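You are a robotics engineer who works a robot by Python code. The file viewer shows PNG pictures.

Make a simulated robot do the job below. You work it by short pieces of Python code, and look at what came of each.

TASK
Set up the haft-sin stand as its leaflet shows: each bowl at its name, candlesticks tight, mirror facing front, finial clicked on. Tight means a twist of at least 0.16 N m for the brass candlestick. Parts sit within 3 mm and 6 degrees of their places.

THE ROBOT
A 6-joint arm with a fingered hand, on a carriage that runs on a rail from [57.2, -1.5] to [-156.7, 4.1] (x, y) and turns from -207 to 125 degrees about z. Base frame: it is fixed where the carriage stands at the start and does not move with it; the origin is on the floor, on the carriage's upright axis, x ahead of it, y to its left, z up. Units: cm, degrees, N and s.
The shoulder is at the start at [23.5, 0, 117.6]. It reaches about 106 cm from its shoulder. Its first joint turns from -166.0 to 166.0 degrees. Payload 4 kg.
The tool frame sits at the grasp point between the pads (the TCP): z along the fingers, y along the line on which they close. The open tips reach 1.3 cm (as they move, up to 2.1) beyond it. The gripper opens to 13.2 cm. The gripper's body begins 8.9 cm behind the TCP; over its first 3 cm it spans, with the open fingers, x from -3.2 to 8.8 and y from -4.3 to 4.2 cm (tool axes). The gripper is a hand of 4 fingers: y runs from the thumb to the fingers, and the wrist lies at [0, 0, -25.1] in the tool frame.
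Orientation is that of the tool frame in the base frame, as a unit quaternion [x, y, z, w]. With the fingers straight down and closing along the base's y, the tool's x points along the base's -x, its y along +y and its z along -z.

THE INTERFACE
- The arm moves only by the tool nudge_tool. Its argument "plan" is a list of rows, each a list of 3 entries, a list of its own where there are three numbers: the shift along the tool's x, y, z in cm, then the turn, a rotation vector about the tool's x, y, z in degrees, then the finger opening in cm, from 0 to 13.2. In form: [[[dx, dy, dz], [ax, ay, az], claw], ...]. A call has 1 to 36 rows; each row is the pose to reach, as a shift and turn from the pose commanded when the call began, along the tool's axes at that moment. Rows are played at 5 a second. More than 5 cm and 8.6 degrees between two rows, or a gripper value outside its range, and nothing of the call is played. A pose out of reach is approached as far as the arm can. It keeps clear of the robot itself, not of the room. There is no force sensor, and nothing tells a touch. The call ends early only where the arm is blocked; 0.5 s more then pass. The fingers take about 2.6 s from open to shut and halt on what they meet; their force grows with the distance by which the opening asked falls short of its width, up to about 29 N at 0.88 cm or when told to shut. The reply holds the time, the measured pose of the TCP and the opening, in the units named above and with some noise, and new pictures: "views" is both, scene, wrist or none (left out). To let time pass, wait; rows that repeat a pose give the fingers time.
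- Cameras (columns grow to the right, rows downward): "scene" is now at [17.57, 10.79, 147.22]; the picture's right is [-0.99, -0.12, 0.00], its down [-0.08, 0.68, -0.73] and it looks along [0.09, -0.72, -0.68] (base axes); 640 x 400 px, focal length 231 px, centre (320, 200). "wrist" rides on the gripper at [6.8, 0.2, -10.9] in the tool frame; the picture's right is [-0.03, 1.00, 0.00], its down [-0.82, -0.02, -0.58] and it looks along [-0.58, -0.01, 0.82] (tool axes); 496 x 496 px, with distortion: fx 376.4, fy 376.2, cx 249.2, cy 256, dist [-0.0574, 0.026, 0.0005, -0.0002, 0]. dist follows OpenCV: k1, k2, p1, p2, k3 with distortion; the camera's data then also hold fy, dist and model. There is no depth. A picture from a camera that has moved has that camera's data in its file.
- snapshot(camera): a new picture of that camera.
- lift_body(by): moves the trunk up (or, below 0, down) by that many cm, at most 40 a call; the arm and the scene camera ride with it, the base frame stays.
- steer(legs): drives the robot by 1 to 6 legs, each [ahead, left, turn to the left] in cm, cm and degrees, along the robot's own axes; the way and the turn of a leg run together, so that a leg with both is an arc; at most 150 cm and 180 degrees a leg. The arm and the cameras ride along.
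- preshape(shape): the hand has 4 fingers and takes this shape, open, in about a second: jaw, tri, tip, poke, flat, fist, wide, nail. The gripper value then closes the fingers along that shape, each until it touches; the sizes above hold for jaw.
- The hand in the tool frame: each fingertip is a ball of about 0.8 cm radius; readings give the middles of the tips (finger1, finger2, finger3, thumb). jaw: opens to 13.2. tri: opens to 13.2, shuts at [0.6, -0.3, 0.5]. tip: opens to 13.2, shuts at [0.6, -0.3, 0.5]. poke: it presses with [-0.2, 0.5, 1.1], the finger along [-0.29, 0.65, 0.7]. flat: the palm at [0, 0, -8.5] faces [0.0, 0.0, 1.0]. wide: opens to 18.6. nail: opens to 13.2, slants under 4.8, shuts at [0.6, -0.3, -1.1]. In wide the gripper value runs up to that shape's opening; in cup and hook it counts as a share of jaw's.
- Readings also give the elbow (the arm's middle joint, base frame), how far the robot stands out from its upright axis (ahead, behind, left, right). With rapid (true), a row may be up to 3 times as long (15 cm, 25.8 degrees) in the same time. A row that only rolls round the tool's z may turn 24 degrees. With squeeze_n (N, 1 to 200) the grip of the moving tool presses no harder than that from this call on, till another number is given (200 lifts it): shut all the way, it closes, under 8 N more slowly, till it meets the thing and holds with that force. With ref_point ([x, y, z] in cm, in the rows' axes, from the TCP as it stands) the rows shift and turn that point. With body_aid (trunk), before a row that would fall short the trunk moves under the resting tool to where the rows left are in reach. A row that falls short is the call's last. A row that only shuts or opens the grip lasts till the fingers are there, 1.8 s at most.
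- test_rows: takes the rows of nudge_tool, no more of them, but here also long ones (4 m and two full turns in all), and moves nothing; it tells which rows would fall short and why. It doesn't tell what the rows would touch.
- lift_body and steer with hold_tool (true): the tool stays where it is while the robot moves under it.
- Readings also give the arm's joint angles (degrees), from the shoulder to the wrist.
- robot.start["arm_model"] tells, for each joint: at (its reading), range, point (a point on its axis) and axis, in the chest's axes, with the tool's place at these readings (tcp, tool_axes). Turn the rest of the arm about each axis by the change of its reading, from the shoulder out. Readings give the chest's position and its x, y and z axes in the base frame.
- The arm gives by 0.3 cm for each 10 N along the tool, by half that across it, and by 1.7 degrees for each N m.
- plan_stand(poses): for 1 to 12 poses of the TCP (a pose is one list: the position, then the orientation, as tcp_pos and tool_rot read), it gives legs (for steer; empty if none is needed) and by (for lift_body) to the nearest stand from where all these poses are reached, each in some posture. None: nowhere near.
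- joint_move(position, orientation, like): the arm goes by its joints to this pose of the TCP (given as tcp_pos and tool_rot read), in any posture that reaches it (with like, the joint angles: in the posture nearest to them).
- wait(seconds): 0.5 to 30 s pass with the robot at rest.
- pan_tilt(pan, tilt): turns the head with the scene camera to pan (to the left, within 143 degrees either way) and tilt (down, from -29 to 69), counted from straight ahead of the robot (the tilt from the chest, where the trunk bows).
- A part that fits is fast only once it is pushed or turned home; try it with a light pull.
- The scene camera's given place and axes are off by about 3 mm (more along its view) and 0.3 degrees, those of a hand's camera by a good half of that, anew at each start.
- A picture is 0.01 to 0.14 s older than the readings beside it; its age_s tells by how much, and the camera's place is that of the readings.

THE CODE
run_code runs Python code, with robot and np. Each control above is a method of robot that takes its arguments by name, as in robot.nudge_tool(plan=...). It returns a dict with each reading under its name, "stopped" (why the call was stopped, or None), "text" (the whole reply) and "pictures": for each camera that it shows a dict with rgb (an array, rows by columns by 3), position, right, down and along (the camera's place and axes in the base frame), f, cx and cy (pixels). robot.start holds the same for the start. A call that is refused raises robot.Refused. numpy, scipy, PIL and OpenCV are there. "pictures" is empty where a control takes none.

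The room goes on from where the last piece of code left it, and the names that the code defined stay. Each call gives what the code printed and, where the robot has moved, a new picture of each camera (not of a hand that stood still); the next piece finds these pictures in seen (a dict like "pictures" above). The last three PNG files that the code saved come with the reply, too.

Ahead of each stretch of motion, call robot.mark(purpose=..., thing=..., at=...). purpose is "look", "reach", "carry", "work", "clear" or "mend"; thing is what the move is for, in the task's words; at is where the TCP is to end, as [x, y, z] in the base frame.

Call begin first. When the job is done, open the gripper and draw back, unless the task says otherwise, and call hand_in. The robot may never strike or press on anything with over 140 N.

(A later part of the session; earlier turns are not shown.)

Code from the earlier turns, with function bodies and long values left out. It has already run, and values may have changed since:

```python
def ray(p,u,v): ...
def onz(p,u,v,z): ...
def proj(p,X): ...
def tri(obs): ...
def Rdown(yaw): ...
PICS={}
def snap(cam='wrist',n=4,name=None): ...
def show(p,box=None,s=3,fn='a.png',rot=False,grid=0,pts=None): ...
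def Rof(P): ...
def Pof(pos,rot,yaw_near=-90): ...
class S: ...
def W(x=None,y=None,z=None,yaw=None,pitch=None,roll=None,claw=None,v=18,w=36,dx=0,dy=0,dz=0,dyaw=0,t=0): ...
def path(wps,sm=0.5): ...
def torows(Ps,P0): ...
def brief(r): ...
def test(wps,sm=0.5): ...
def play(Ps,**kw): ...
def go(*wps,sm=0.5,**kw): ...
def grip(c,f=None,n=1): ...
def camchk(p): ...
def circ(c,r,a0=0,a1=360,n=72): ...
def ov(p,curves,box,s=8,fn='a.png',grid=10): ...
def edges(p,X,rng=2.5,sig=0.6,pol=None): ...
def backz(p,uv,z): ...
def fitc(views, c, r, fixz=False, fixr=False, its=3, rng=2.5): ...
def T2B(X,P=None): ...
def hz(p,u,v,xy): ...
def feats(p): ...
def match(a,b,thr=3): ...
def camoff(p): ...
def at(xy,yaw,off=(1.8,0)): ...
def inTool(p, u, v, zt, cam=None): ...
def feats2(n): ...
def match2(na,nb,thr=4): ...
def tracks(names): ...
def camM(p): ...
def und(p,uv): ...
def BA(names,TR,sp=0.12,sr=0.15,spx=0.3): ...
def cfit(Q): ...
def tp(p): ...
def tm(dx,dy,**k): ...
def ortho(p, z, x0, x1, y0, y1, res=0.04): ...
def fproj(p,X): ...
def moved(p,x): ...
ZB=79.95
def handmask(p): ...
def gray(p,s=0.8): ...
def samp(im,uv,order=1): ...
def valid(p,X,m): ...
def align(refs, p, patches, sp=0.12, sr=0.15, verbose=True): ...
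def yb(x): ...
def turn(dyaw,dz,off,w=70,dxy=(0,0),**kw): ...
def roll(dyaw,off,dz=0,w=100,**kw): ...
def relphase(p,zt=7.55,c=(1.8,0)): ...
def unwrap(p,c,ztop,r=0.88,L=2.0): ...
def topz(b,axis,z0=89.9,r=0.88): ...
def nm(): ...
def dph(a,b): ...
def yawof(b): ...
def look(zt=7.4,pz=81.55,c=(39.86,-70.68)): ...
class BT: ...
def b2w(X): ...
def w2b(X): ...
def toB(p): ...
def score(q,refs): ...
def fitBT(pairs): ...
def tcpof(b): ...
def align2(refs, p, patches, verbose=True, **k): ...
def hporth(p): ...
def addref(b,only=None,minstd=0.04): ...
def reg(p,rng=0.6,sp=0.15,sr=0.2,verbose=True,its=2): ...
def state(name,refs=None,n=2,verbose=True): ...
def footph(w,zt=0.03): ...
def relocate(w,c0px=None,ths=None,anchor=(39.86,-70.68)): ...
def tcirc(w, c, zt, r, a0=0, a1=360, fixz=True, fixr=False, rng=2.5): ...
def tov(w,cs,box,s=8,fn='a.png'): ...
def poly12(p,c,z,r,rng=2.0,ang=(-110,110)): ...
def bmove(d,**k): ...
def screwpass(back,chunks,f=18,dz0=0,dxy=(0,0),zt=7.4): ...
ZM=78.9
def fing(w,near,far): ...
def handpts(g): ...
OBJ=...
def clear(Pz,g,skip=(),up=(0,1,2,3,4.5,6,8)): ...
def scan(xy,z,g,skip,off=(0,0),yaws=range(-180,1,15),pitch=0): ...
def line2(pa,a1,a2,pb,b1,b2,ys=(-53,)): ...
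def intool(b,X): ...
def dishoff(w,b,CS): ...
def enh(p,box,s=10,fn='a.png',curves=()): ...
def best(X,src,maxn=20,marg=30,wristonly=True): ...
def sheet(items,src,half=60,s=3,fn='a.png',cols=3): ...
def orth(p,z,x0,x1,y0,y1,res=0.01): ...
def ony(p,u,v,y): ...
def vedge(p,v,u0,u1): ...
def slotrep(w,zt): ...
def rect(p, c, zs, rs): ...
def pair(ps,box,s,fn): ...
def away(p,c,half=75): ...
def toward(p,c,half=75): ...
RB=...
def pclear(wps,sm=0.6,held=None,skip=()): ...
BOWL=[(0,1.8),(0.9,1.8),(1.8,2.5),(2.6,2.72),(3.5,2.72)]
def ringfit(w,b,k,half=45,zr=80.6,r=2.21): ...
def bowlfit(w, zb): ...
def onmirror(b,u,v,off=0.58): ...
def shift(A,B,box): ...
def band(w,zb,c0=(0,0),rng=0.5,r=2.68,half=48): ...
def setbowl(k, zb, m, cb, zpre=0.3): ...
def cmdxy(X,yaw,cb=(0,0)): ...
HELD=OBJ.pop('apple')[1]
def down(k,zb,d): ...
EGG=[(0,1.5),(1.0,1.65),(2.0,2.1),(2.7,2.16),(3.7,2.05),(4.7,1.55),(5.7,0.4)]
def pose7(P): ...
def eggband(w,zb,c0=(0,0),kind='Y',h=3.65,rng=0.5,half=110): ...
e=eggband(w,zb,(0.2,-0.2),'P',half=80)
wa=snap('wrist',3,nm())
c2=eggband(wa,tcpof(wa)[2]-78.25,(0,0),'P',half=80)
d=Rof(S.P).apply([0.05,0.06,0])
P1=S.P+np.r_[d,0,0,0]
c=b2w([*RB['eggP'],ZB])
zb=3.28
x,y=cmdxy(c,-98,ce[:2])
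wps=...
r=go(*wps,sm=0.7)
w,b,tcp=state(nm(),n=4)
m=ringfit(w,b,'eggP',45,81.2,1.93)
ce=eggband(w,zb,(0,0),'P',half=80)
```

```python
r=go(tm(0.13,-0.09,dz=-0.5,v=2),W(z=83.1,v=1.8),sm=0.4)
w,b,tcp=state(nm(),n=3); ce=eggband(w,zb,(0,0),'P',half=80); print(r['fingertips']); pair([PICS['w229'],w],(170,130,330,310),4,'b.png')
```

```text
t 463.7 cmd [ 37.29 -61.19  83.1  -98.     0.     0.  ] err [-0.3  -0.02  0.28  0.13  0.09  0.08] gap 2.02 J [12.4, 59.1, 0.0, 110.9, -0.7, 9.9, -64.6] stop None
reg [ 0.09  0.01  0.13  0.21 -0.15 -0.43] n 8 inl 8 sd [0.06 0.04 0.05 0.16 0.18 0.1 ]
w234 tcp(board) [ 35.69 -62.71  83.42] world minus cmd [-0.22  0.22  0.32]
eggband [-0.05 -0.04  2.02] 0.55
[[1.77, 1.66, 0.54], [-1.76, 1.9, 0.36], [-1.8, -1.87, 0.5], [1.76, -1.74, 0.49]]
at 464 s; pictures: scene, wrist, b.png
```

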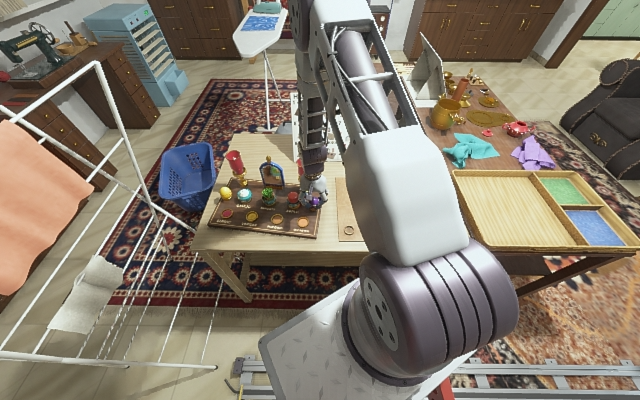

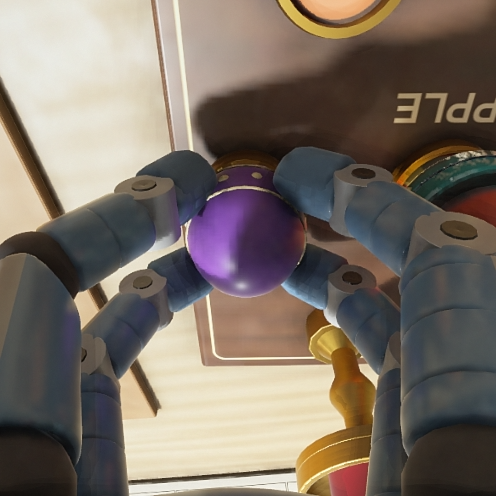

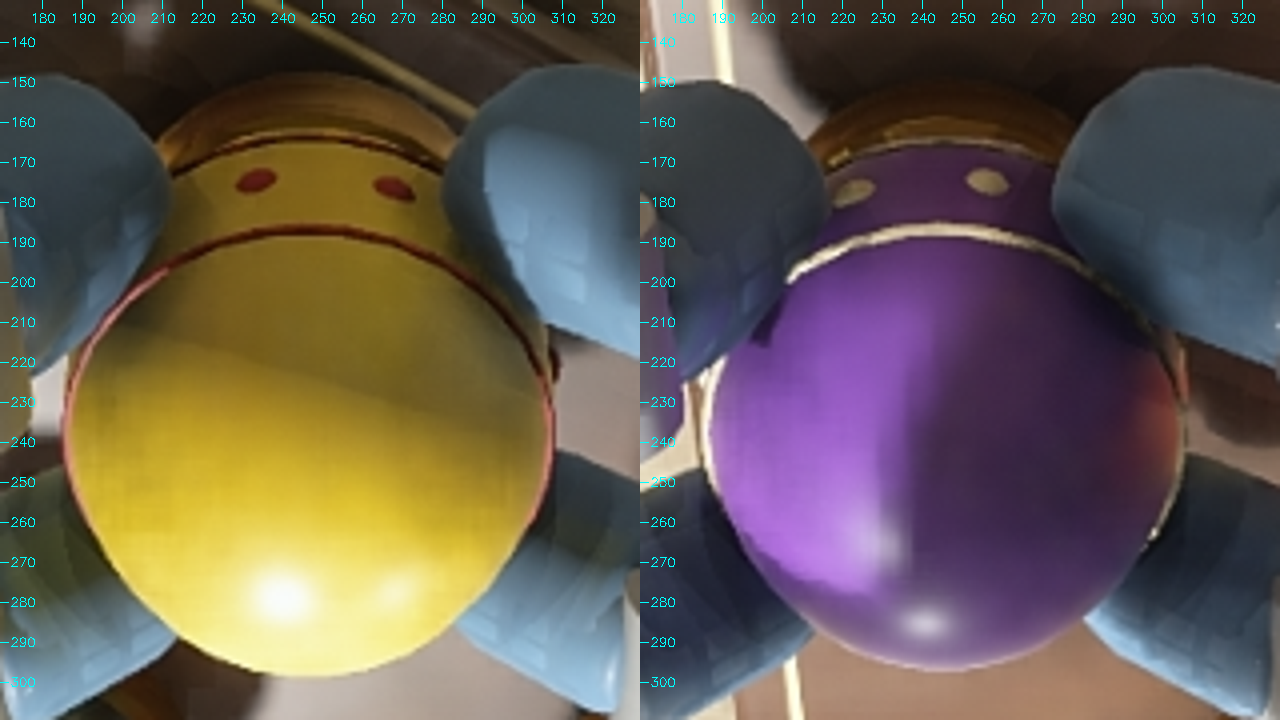

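```python
OBJ['eggP']=(b2w([*RB['eggP'],ZB]),[(0,1.93),(1.2,1.93)]+EGG[2:]); OBJ['eggPh']=(np.array([-8.1,-50.1,ZM]),[(0,1.95),(1.25,1.95)])
for k in ('sumac','vinegar','pudding','oleaster'):
    print(k,'pick',end=' '); scan(OBJ[k][0],82.05,5.8,(k,),yaws=range(-140,-60,14))
    print(k,'place',end=' '); scan(b2w([*RB[k],0]),83.05,5.8,(k,),yaws=range(-140,-60,14))
robot.mark(purpose='clear',thing='purple egg',at=[37.3,-61.2,88])
r=go(W(dz=0.2,claw=3.9,t=0.7),sm=0.1)
wa,b,tcp=state(nm(),n=2); eggband(wa,tcp[2]-ZB,(0,0),'P',half=80); print(intool(b,[*RB['eggP'],81.2])); show(wa,(170,130,330,310),4,'b.png',grid=10)
```

```text
sumac pick -140 (2.09, 'eggPh'); -126 (1.31, 'eggPh'); -112 (0.82, 'eggPh'); -98 (0.68, 'eggPh'); -84 (0.87, 'eggPh'); -70 (1.13, 'eggPh'); 
sumac place -140 (0.82, 'eggY'); -126 (1.4, 'eggY'); -112 (2.29, 'eggY'); -98 (2.54, 'garlic'); -84 (1.66, 'garlic'); -70 (1.11, 'garlic'); 
vinegar pick -140 (0.16, 'pudding'); -126 (1.05, 'pudding'); -112 (2.01, 'pudding'); -98 (3.0, 'pudding'); -84 (2.93, 'pudding'); -70 (1.94, 'pudding'); 
vinegar place -140 (1.03, 'garlic'); -126 (1.12, 'garlic'); -112 (1.69, 'garlic'); -98 (2.55, 'sprouts'); -84 (1.67, 'sprouts'); -70 (0.91, 'sprouts'); 
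pudding pick -140 (0.16, 'vinegar'); -126 (1.05, 'vinegar'); -112 (1.59, 'eggYh'); -98 (1.93, 'eggYh'); -84 (1.93, 'eggYh'); -70 (1.59, 'eggYh'); 
pudding place -140 (0.71, 'sprouts'); -126 (0.93, 'sprouts'); -112 (1.7, 'sprouts'); -98 (2.55, 'apple'); -84 (1.67, 'apple'); -70 (1.13, 'apple'); 
oleaster pick -140 (0.12, 'cand2h'); -126 (0.58, 'cand2h'); -112 (1.41, 'cand2h'); -98 (2.38, 'cand2h'); -84 (3.38, 'cand2h'); -70 (2.93, 'cand2h'); 
oleaster place -140 (1.05, 'apple'); -126 (1.13, 'apple'); -112 (1.69, 'apple'); -98 (2.58, 'apple'); -84 (2.25, 'eggP'); -70 (1.36, 'eggP'); 
t 465.5 cmd [ 37.29 -61.19  83.3  -98.     0.     0.  ] err [-0.16 -0.01  0.02  0.13  0.16 -0.01] gap 3.83 J [12.2, 59.1, 0.0, 110.8, -0.7, 9.9, -64.4] stop None
reg [ 0.09  0.03  0.03  0.29 -0.15 -0.48] n 8 inl 8 sd [0.06 0.04 0.05 0.16 0.18 0.1 ]
w235 tcp(board) [ 35.91 -62.79  83.43] world minus cmd [-0.01  0.12  0.13]
eggband [-0.04 -0.29  2.01] 0.74
[-0.16 -0.06  2.23]
at 466 s; pictures: scene, wrist, b.png
```

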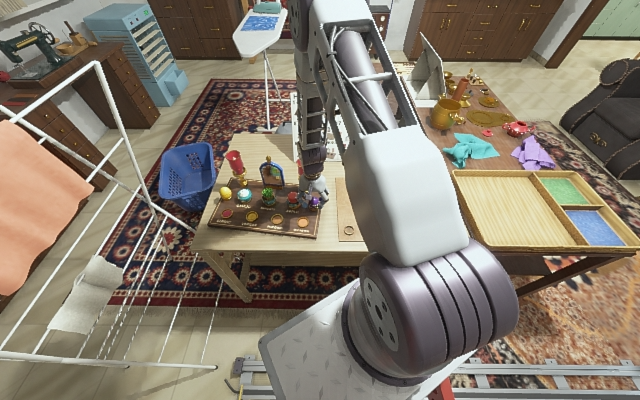

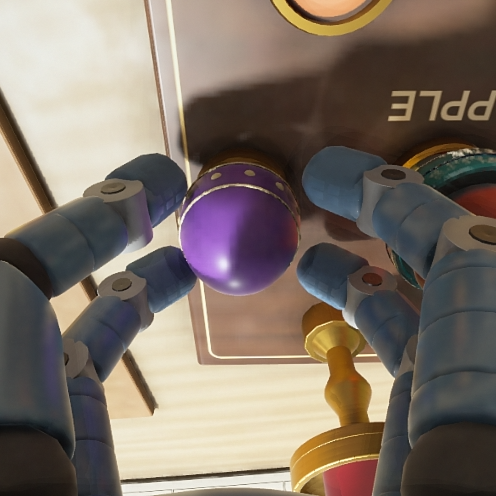

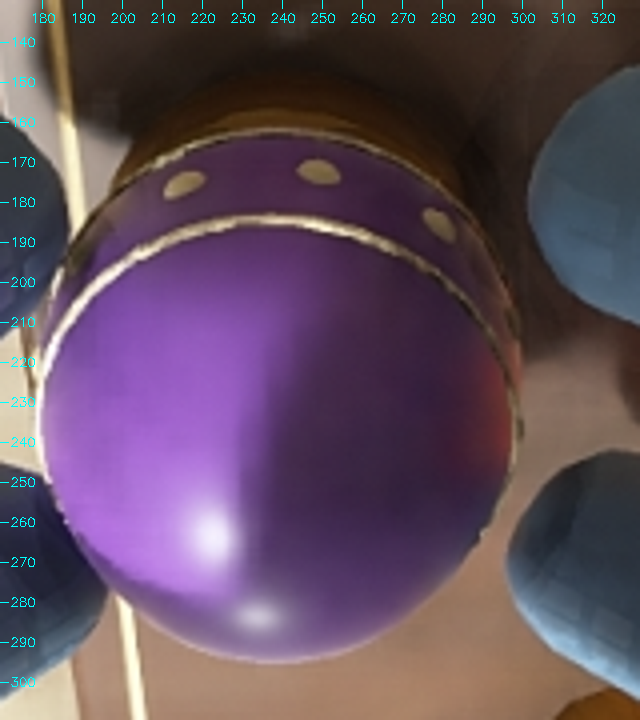

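```python
c=OBJ['sumac'][0]; x,y=cmdxy(c,-104)
wps=[tm(0,-0.2,dz=0.6,claw=4.3,v=4),W(z=87.8,v=10),W(x=33,y=-59,z=89,v=14),W(x=x+3,y=y-0.8,z=87.5,yaw=-104,claw=6,v=21),W(x=x,y=y,z=86.2,v=9),W(z=84.8,v=5)]
pclear(wps,0.6,skip=('eggP',)); test(wps+[W(z=82)],0.6)
robot.mark(purpose='reach',thing='sumac bowl',at=[x,y,82.05])
r=go(*wps,sm=0.6)
w=snap('wrist',3,nm()); show(w,None,2,'a.png',grid=50); print(tcpof(w))
cb=band(w,tcpof(w)[2]-ZM); tov(w,[[cb[0],cb[1],tcpof(w)[2]-ZM-2.6,2.68]],(160,110,335,290),5,'b.png')
```

```text
hand (0.96, 'apple', [37.3, -61.2, 83.3, -98.0]) held (9, None, None)
20 every row is in reach
fingertips at the last pose, as now bent (base frame): [[1.6, -47.2, 81.5], [0.7, -50.6, 81.5], [-4.5, -49.3, 81.5], [-3.7, -45.8, 81.5]]
t 469.6 cmd [  -1.38  -48.24   84.8  -104.      0.      0.  ] err [ 0.09 -0.08 -0.04 -0.06 -0.09 -0.07] gap 5.88 J [64.9, 55.2, 0.0, 123.5, -1.0, 1.3, -110.6] stop None
[ -1.44 -48.15  84.75]
band [-0.07 -0.09] 0.76
at 470 s; pictures: scene, wrist, a.png, b.png
```

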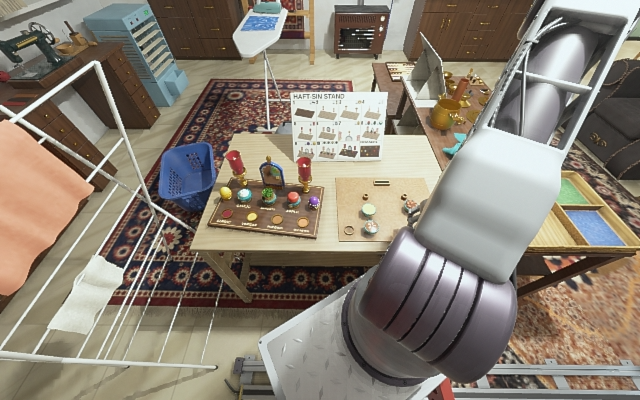

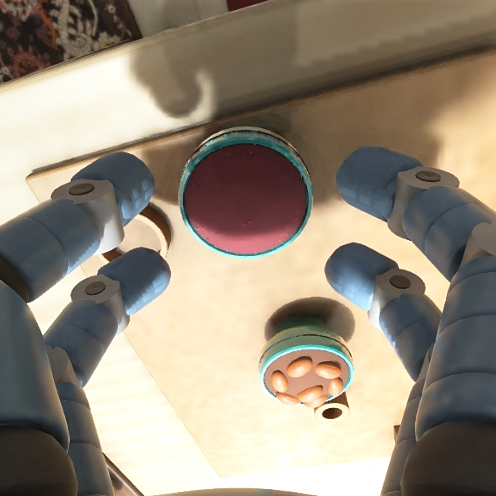

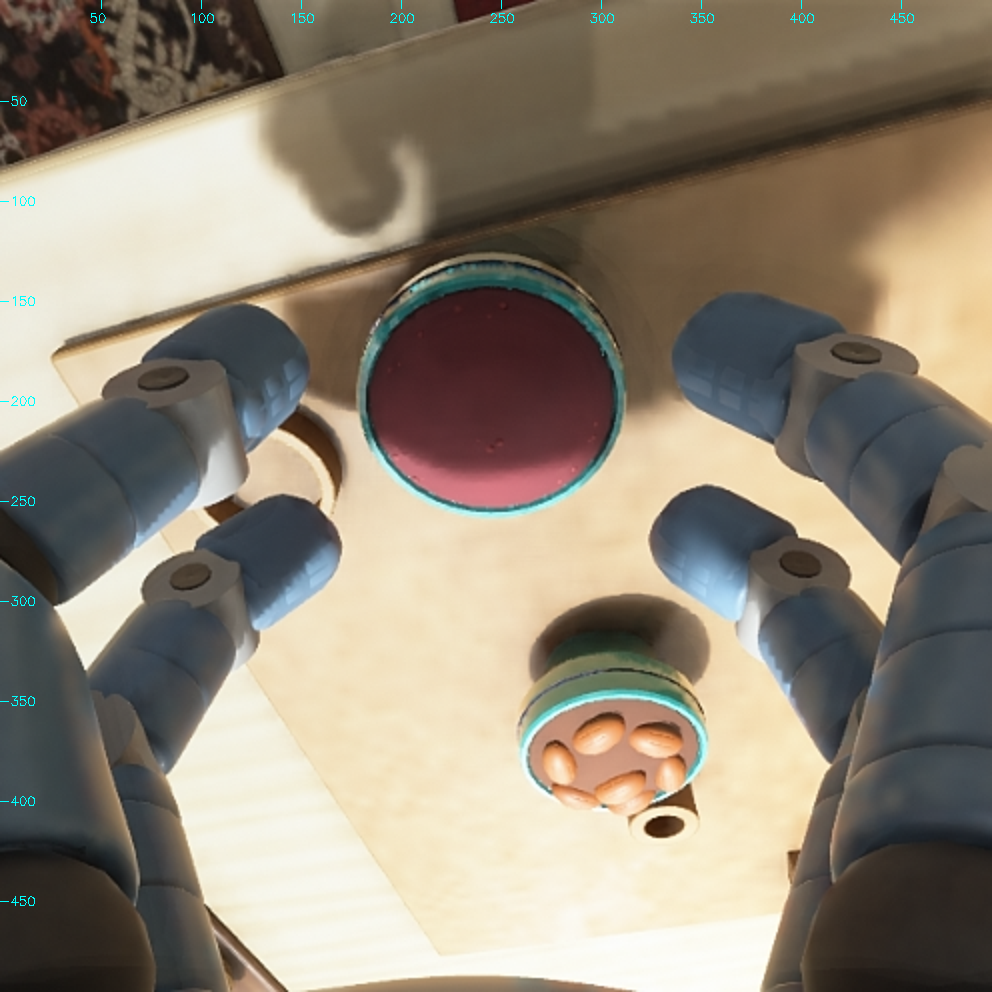

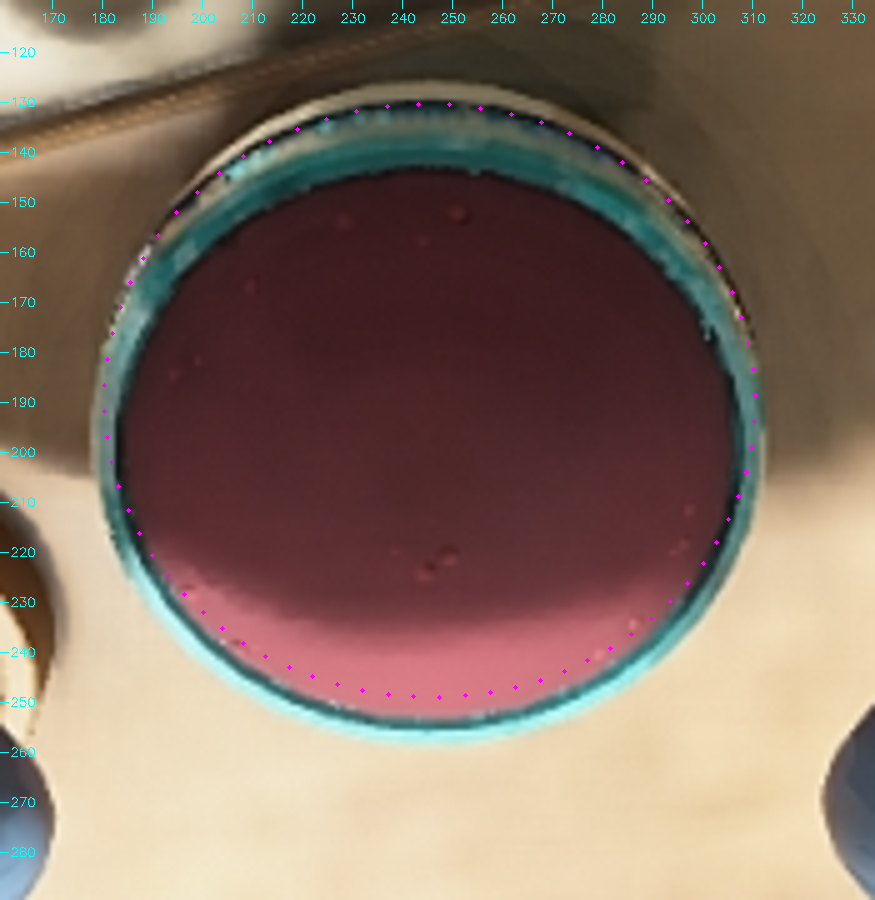

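```python
def pickbowl(cb,z=82.1):
    r=go(tm(cb[0],cb[1]+0.02,dz=-1,v=4),W(z=z,claw=5.6,v=4),sm=0.4)
    wa=snap('wrist',2,nm()); c2=band(wa,tcpof(wa)[2]-ZM)
    assert np.linalg.norm(c2)<0.35
    r=grip(0,7,n=5)
    w=snap('wrist',3,nm()); pair([wa,w],(140,120,360,330),3,'b.png'); zb=(tcpof(w)[2]+tcpof(wa)[2])/2-ZM; print(zb); return zb,band(w,zb)
d_=fitc([away(w,OBJ['oleaster'][0],110)],[-1.3,-59.65,82.27],2.66,fixz=True,fixr=True,rng=4)
zb,cb=pickbowl(cb)
```

```text
circle [ -1.25 -59.5   82.27   2.66] mad 0.037 n [31]
t 471.3 cmd [  -1.46  -48.29   82.1  -104.      0.      0.  ] err [-0.09  0.03  0.04 -0.06 -0.09 -0.07] gap 5.74 J [65.2, 59.0, 0.0, 121.6, -1.9, -0.5, -110.1] stop None
band [-0.05  0.17] 0.8
t 473.0 cmd [  -1.46  -48.29   82.1  -104.      0.      0.  ] err [-0.08  0.02  0.02 -0.06  0.    0.  ] gap 3.86 J [65.2, 59.0, 0.0, 121.6, -1.8, -0.6, -110.1] stop None
tips [[1.8, 2.84, 0.54], [-1.79, 2.67, 0.47], [-1.82, -2.71, 0.54], [1.95, -2.65, 0.46]]
3.3176730159968315
band [-0.08 -0.04] 0.74
at 473 s; pictures: scene, wrist, b.png
```

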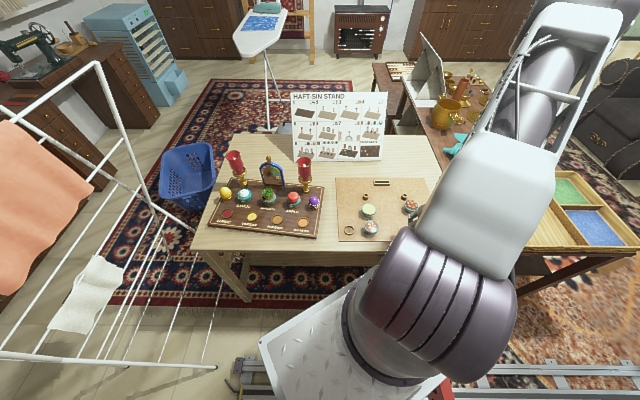

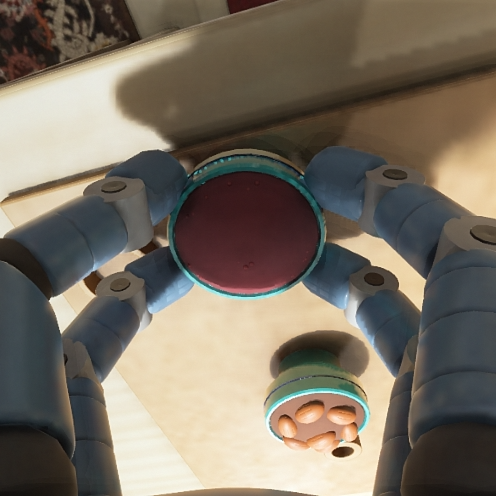

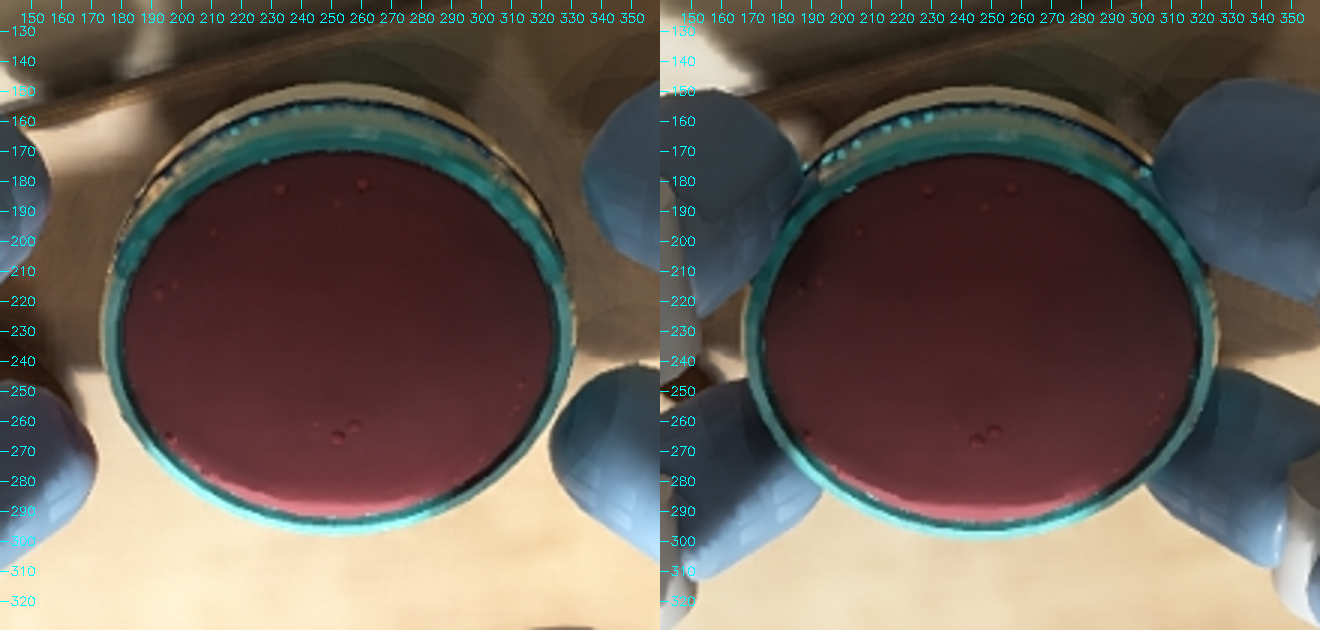

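```python
def carrybowl(k,zb,cb,via,yaw=-100,sm=0.8,vz=4.5):
    global HELD
    OBJ.pop(k,None)
    c=b2w([*RB[k],ZB]); x,y=cmdxy(c,yaw,cb+[0.03,0]); print(c,x,y)
    wps=via(x,y)+[W(x=x,y=y,z=80.6+zb+0.5,yaw=yaw,v=vz)]
    assert pclear(wps,sm,(BOWL,zb))>0.8
    robot.mark(purpose='carry',thing=k+' bowl',at=[x,y,ZB+zb])
    r=go(*wps,sm=sm)
    w,b,tcp=state(nm(),n=4); show(w,None,2,'a.png',grid=50); print(r['fingertips'])
    m=ringfit(w,b,k,30); cb=band(w,zb); tov(w,[[m[0],m[1],tcp[2]-80.6,2.21]],(160,110,335,310),5,'b.png'); print('left',m-cb); return w,b,m,cb
zb=3.27
w,b,m,cb=carrybowl('sumac',zb,cb,lambda x,y:[W(dz=2,v=6),W(x=1,y=-48.8,z=87.2,v=11),W(x=9,y=-50,z=88,v=16),W(x=45,y=-52,z=88,v=18),W(x=x-4,y=y+1.5,z=87.5,yaw=-100,v=17),W(x=x-0.2,y=y+0.1,z=86,v=9)])
```

```text
[ 70.88 -58.02  79.95] 71.05115703910502 -58.11527143154963
hand (1.25, 'eggPh', [-1.5, -48.3, 82.1, -104.0]) held (2.28, 'pudding', [12.5, -50.1, 87.9, -104.0])
t 479.4 cmd [  71.05  -58.12   84.37 -100.      0.      0.  ] err [-0.07 -0.    0.06 -0.14  0.04 -0.41] gap 3.8 J [-18.3, 67.8, 0.0, 78.9, 0.4, 33.0, -32.6] stop None
reg [ 0.12  0.01 -0.03  0.04  0.02  0.05] n 16 inl 16 sd [0.04 0.04 0.08 0.16 0.07 0.08]
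w239 tcp(board) [ 69.07 -56.33  84.43] world minus cmd [-0.13  0.14  0.06]
[[1.81, 2.55, 0.57], [-1.87, 2.64, 0.64], [-1.82, -2.71, 0.54], [1.95, -2.65, 0.46]]
circle [ 0.02  0.07 -3.83  2.21] mad 0.004 n [72]
ring by reg [-0.05 -0.06  3.83] direct [ 0.02 -0.07  3.83  2.21]
band [-0.11 -0.04] 0.66
left [ 0.1  -0.02]
at 479 s; pictures: scene, wrist, a.png, b.png
```

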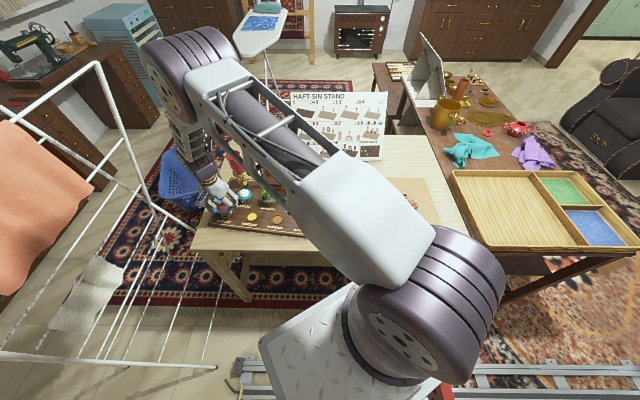

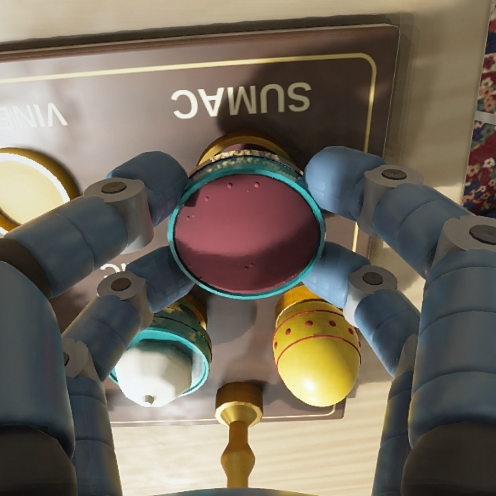

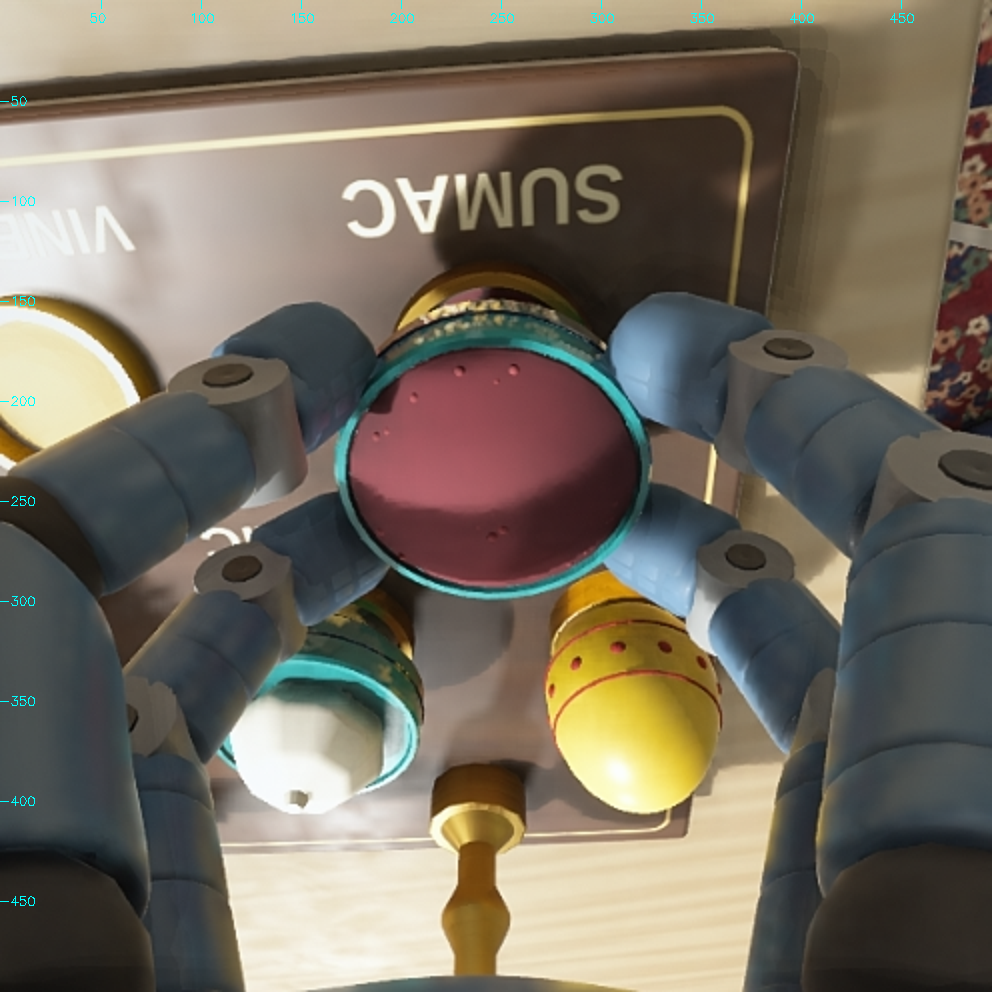

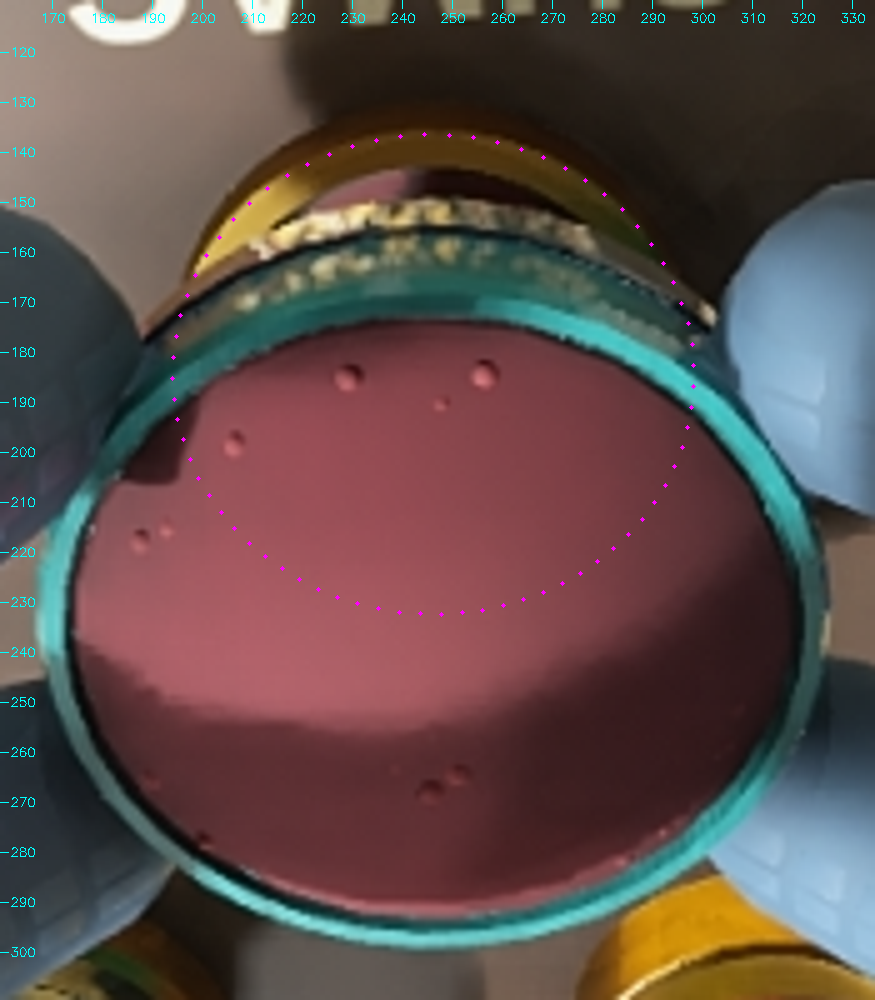

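```python
w,b=down('sumac',zb,(0.06,-0.01)); show(w,(160,110,335,310),5,'b.png',grid=10)
```

```text
t 480.7 cmd [  71.05  -58.05   83.12 -100.      0.      0.  ] err [-0.26  0.    0.07 -0.23  0.09  0.07] gap 3.8 J [-18.5, 69.3, 0.0, 77.7, -0.2, 33.0, -32.0] stop None
reg [-0.04 -0.04  0.    0.05  0.01 -0.1 ] n 13 inl 13 sd [0.05 0.03 0.08 0.15 0.19 0.18]
w240 tcp(board) [ 69.08 -56.24  83.27] world minus cmd [-0.1   0.16  0.15]
circle [-0.11  0.08 -2.67  2.21] mad 0.018 n [72]
ring by reg [-0.13 -0.04  2.67] direct [-0.11 -0.08  2.67  2.21]
band [-0.11 -0.05] 0.62
foot z 80.00308777321881 [[1.81, 2.55, 0.57], [-1.87, 2.64, 0.64], [-1.82, -2.71, 0.54], [1.95, -2.65, 0.46]]
at 481 s; pictures: scene, wrist, b.png
```

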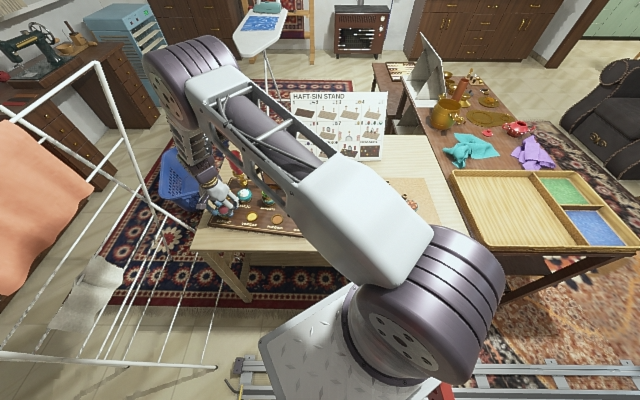

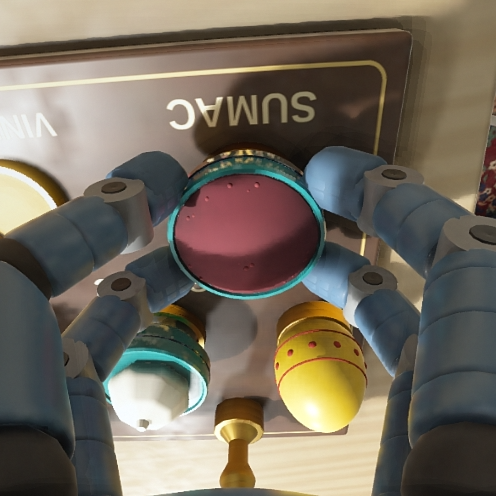

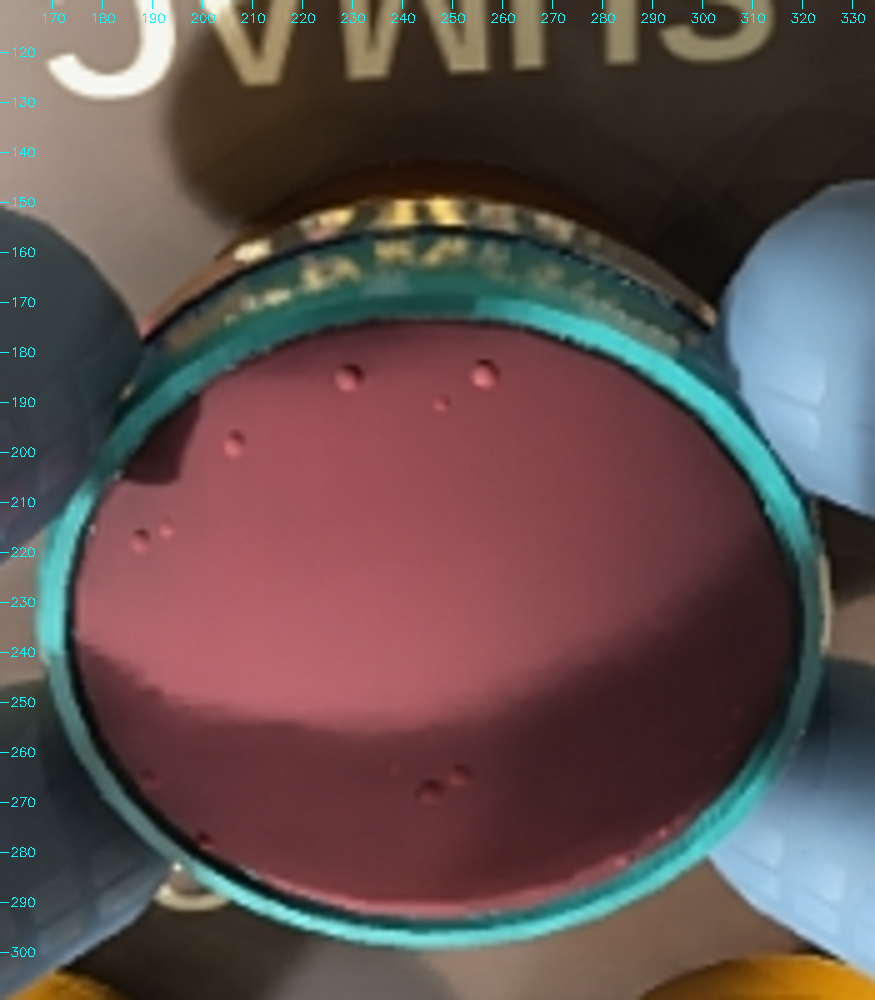

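```python
def nextbowl(prev,k,via,yaw=-96):
    OBJ[prev]=(b2w([*RB[prev],ZB]),BOWL+[(4.2,2.0)])
    c=OBJ[k][0]; x,y=cmdxy(c,yaw)
    robot.mark(purpose='clear',thing=prev+' bowl',at=[S.P[0],S.P[1],87])
    r=go(W(dz=0.05,claw=5.9,t=0.7),sm=0.1)
    wps=[W(z=86.5,v=10)]+via(x,y)+[W(x=x,y=y,z=86.3,yaw=yaw,v=9),W(z=84.9,v=5)]
    assert pclear(wps,0.6,skip=(prev,k))>0.8
    assert pclear(wps,0.6)>0.2
    robot.mark(purpose='reach',thing=k+' bowl',at=[x,y,82.1])
    r=go(*wps,sm=0.6)
    w=snap('wrist',3,nm()); show(w,None,2,'a.png',grid=50); print(tcpof(w))
    cb=band(w,tcpof(w)[2]-ZM); tov(w,[[cb[0],cb[1],tcpof(w)[2]-ZM-2.6,2.68]],(160,110,335,290),5,'b.png'); return w,cb
w,cb=nextbowl('sumac','vinegar',lambda x,y:[W(x=66,y=-55.5,z=88,v=15),W(x=40,y=-53.5,z=89,v=21),W(x=x+3,y=y+0.5,z=87.7,yaw=-96,v=21)])
```

```text
t 483.1 cmd [  71.05  -58.05   83.17 -100.      0.      0.  ] err [-0.15 -0.11 -0.17 -0.23  0.09  0.07] gap 5.9 J [-18.4, 69.3, 0.0, 77.9, -0.2, 32.9, -32.0] stop None
hand (2.7, 'garlic', [71.1, -58.1, 83.2, -100.0]) held (9, None, None)
hand (0.33, 'sumac', [71.1, -58.1, 83.2, -100.0]) held (9, None, None)
t 487.9 cmd [ 15.77 -58.19  84.9  -96.     0.     0.  ] err [-0.02 -0.02 -0.04 -0.   -0.08  0.09] gap 5.9 J [38.5, 55.6, 0.0, 119.4, -2.3, 5.0, -91.1] stop None
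[ 15.63 -58.19  84.98]
band [-0.01 -0.01] 0.31
at 488 s; pictures: scene, wrist, a.png, b.png
```

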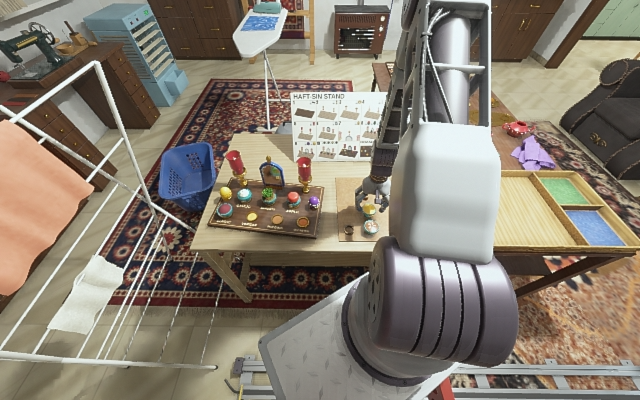

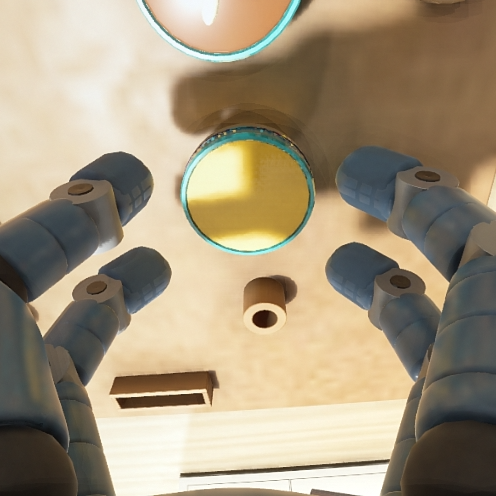

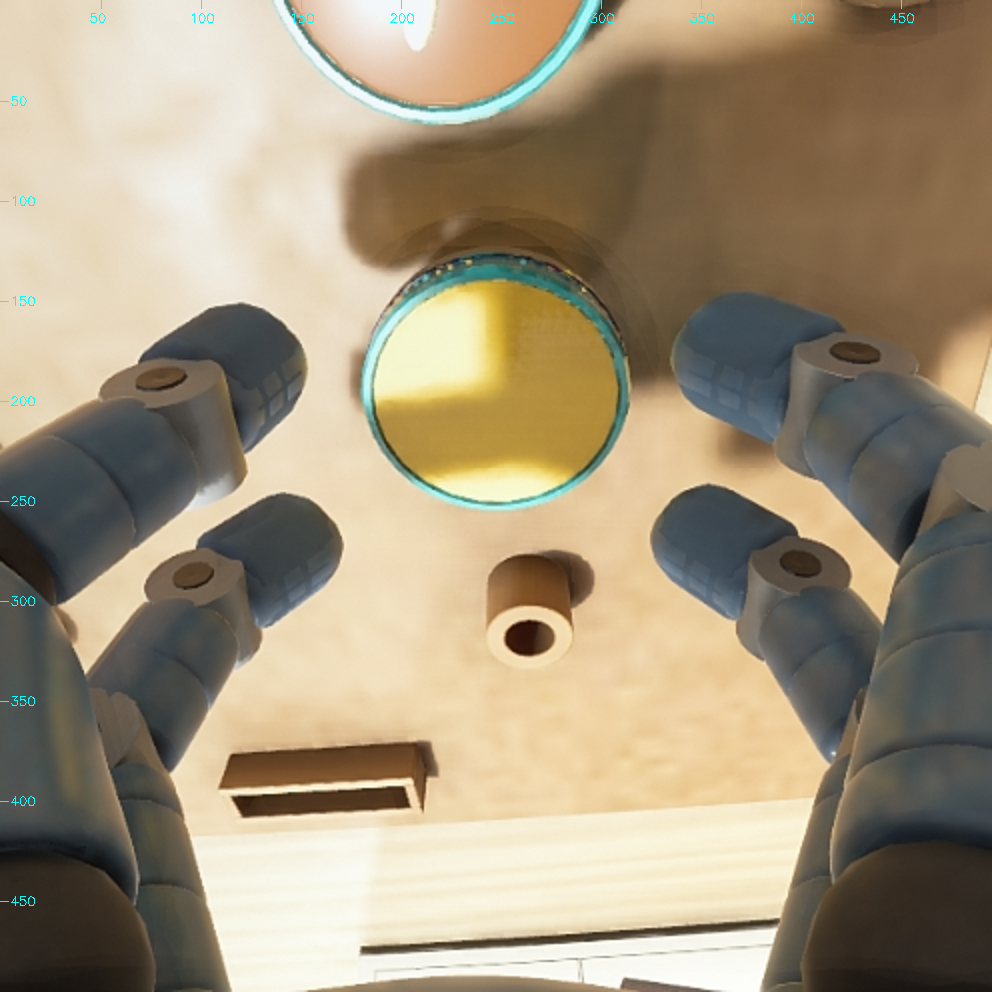

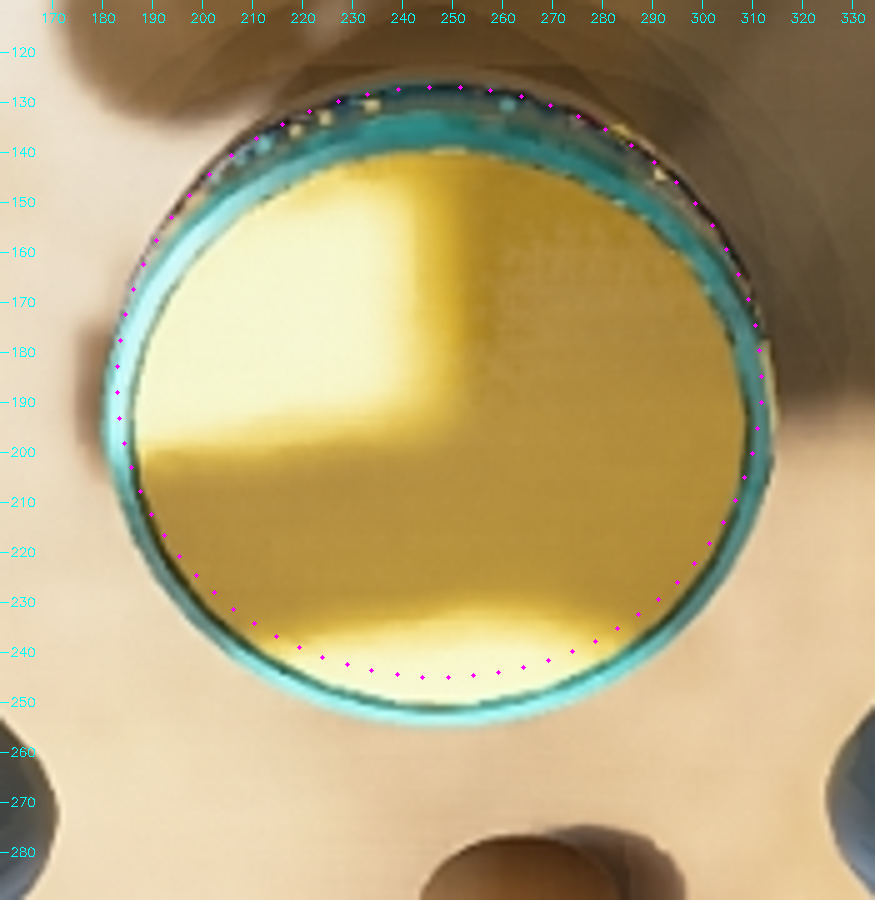

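```python
d_=tcirc(w,(7.7,-0.9),tcpof(w)[2]-ZM-3.37,2.66,135,225,fixr=True,rng=5); print(T2B if 0 else '',d_, tcpof(w)+Rof(S.P).apply([d_[0],d_[1],0]))
zb,cb=pickbowl(cb)
```

```text
circle [ 7.82  0.84 -2.71  2.66] mad 0.013 n [45]
 [ 7.82 -0.84  2.71  2.66] [ 15.61 -50.33  84.98]
t 489.5 cmd [ 15.78 -58.2   82.1  -96.     0.     0.  ] err [-0.06 -0.04  0.04 -0.   -0.08  0.09] gap 5.8 J [38.6, 59.4, 0.0, 117.5, -3.7, 3.0, -89.8] stop None
band [0.  0.1] 0.55
t 491.3 cmd [ 15.78 -58.2   82.1  -96.     0.     0.  ] err [-0.06 -0.03  0.04 -0.   -0.08  0.09] gap 3.78 J [38.6, 59.4, 0.0, 117.6, -3.7, 3.0, -89.8] stop None
tips [[1.76, 2.74, 0.5], [-1.84, 2.74, 0.48], [-1.84, -2.64, 0.48], [1.92, -2.53, 0.53]]
3.145963835574179
band [ 0.04 -0.01] 0.53
at 491 s; pictures: scene, wrist, b.png
```

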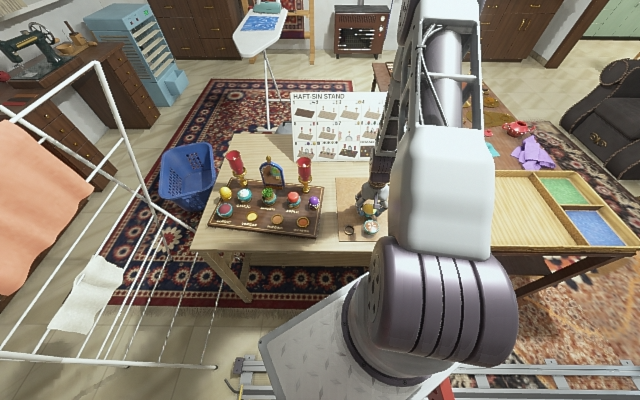

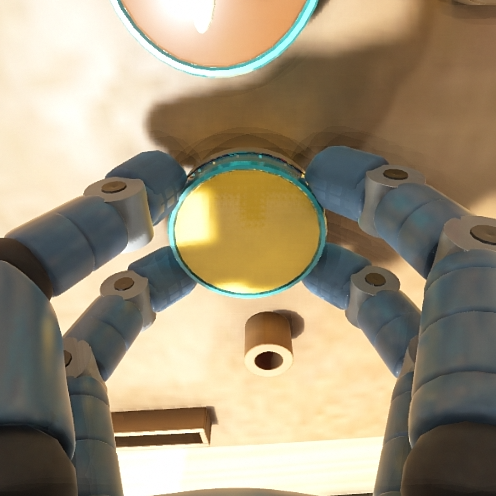

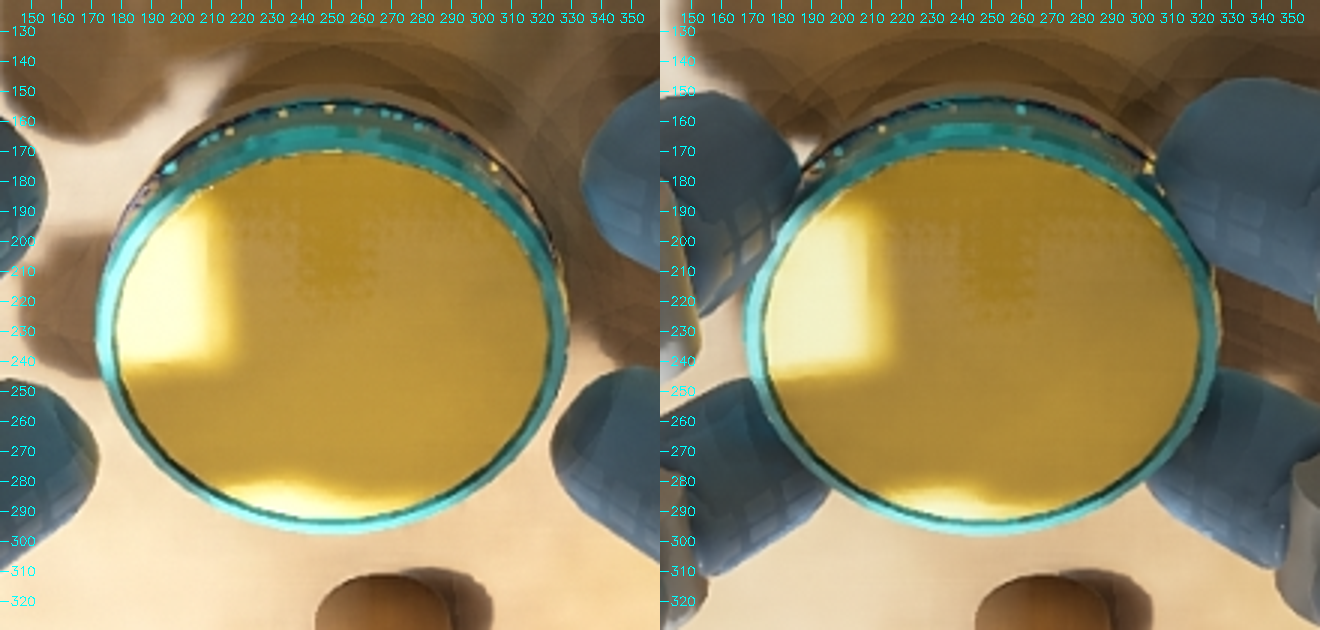

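```python
OBJ['pudding']=(np.array([15.68,-50.3,ZM]),BOWL); zb=3.18
w,b,m,cb=carrybowl('vinegar',zb,cb,lambda x,y:[W(dz=2,v=5),W(x=19,y=-58,z=87.5,v=9),W(x=30,y=-56.5,z=90,v=13),W(x=48,y=-54.5,z=89.5,yaw=-98,v=14),W(x=x-2.5,y=y+0.6,z=87.6,v=12),W(x=x-0.1,y=y,z=86,v=7)],yaw=-98,sm=1.0,vz=4)
```

```text
[ 60.99 -56.57  79.95] 61.10821188674229 -56.78534133434448
hand (2.55, 'pudding', [16.3, -58.2, 83.8, -96.0]) held (2.46, 'pudding', [15.8, -58.2, 82.8, -96.0])
t 497.6 cmd [ 61.11 -56.79  84.28 -98.     0.     0.  ] err [-0.01 -0.14  0.01 -0.03  0.    0.  ] gap 3.75 J [-12.5, 61.9, 0.0, 96.2, 0.0, 21.8, -40.3] stop None
reg [ 0.17  0.09 -0.03  0.12 -0.16 -0.23] n 20 inl 20 sd [0.05 0.03 0.07 0.14 0.17 0.1 ]
w244 tcp(board) [ 59.05 -56.08  84.39] world minus cmd [-0.13  0.06  0.11]
[[1.76, 2.74, 0.5], [-1.84, 2.74, 0.48], [-1.84, -2.64, 0.48], [1.92, -2.53, 0.53]]
circle [ 0.23  0.06 -3.79  2.21] mad 0.004 n [72]
ring by reg [ 0.15 -0.03  3.79] direct [ 0.23 -0.06  3.79  2.21]
band [ 0.02 -0.01] 0.69
left [ 0.17 -0.03]
at 498 s; pictures: scene, wrist, a.png, b.png
```

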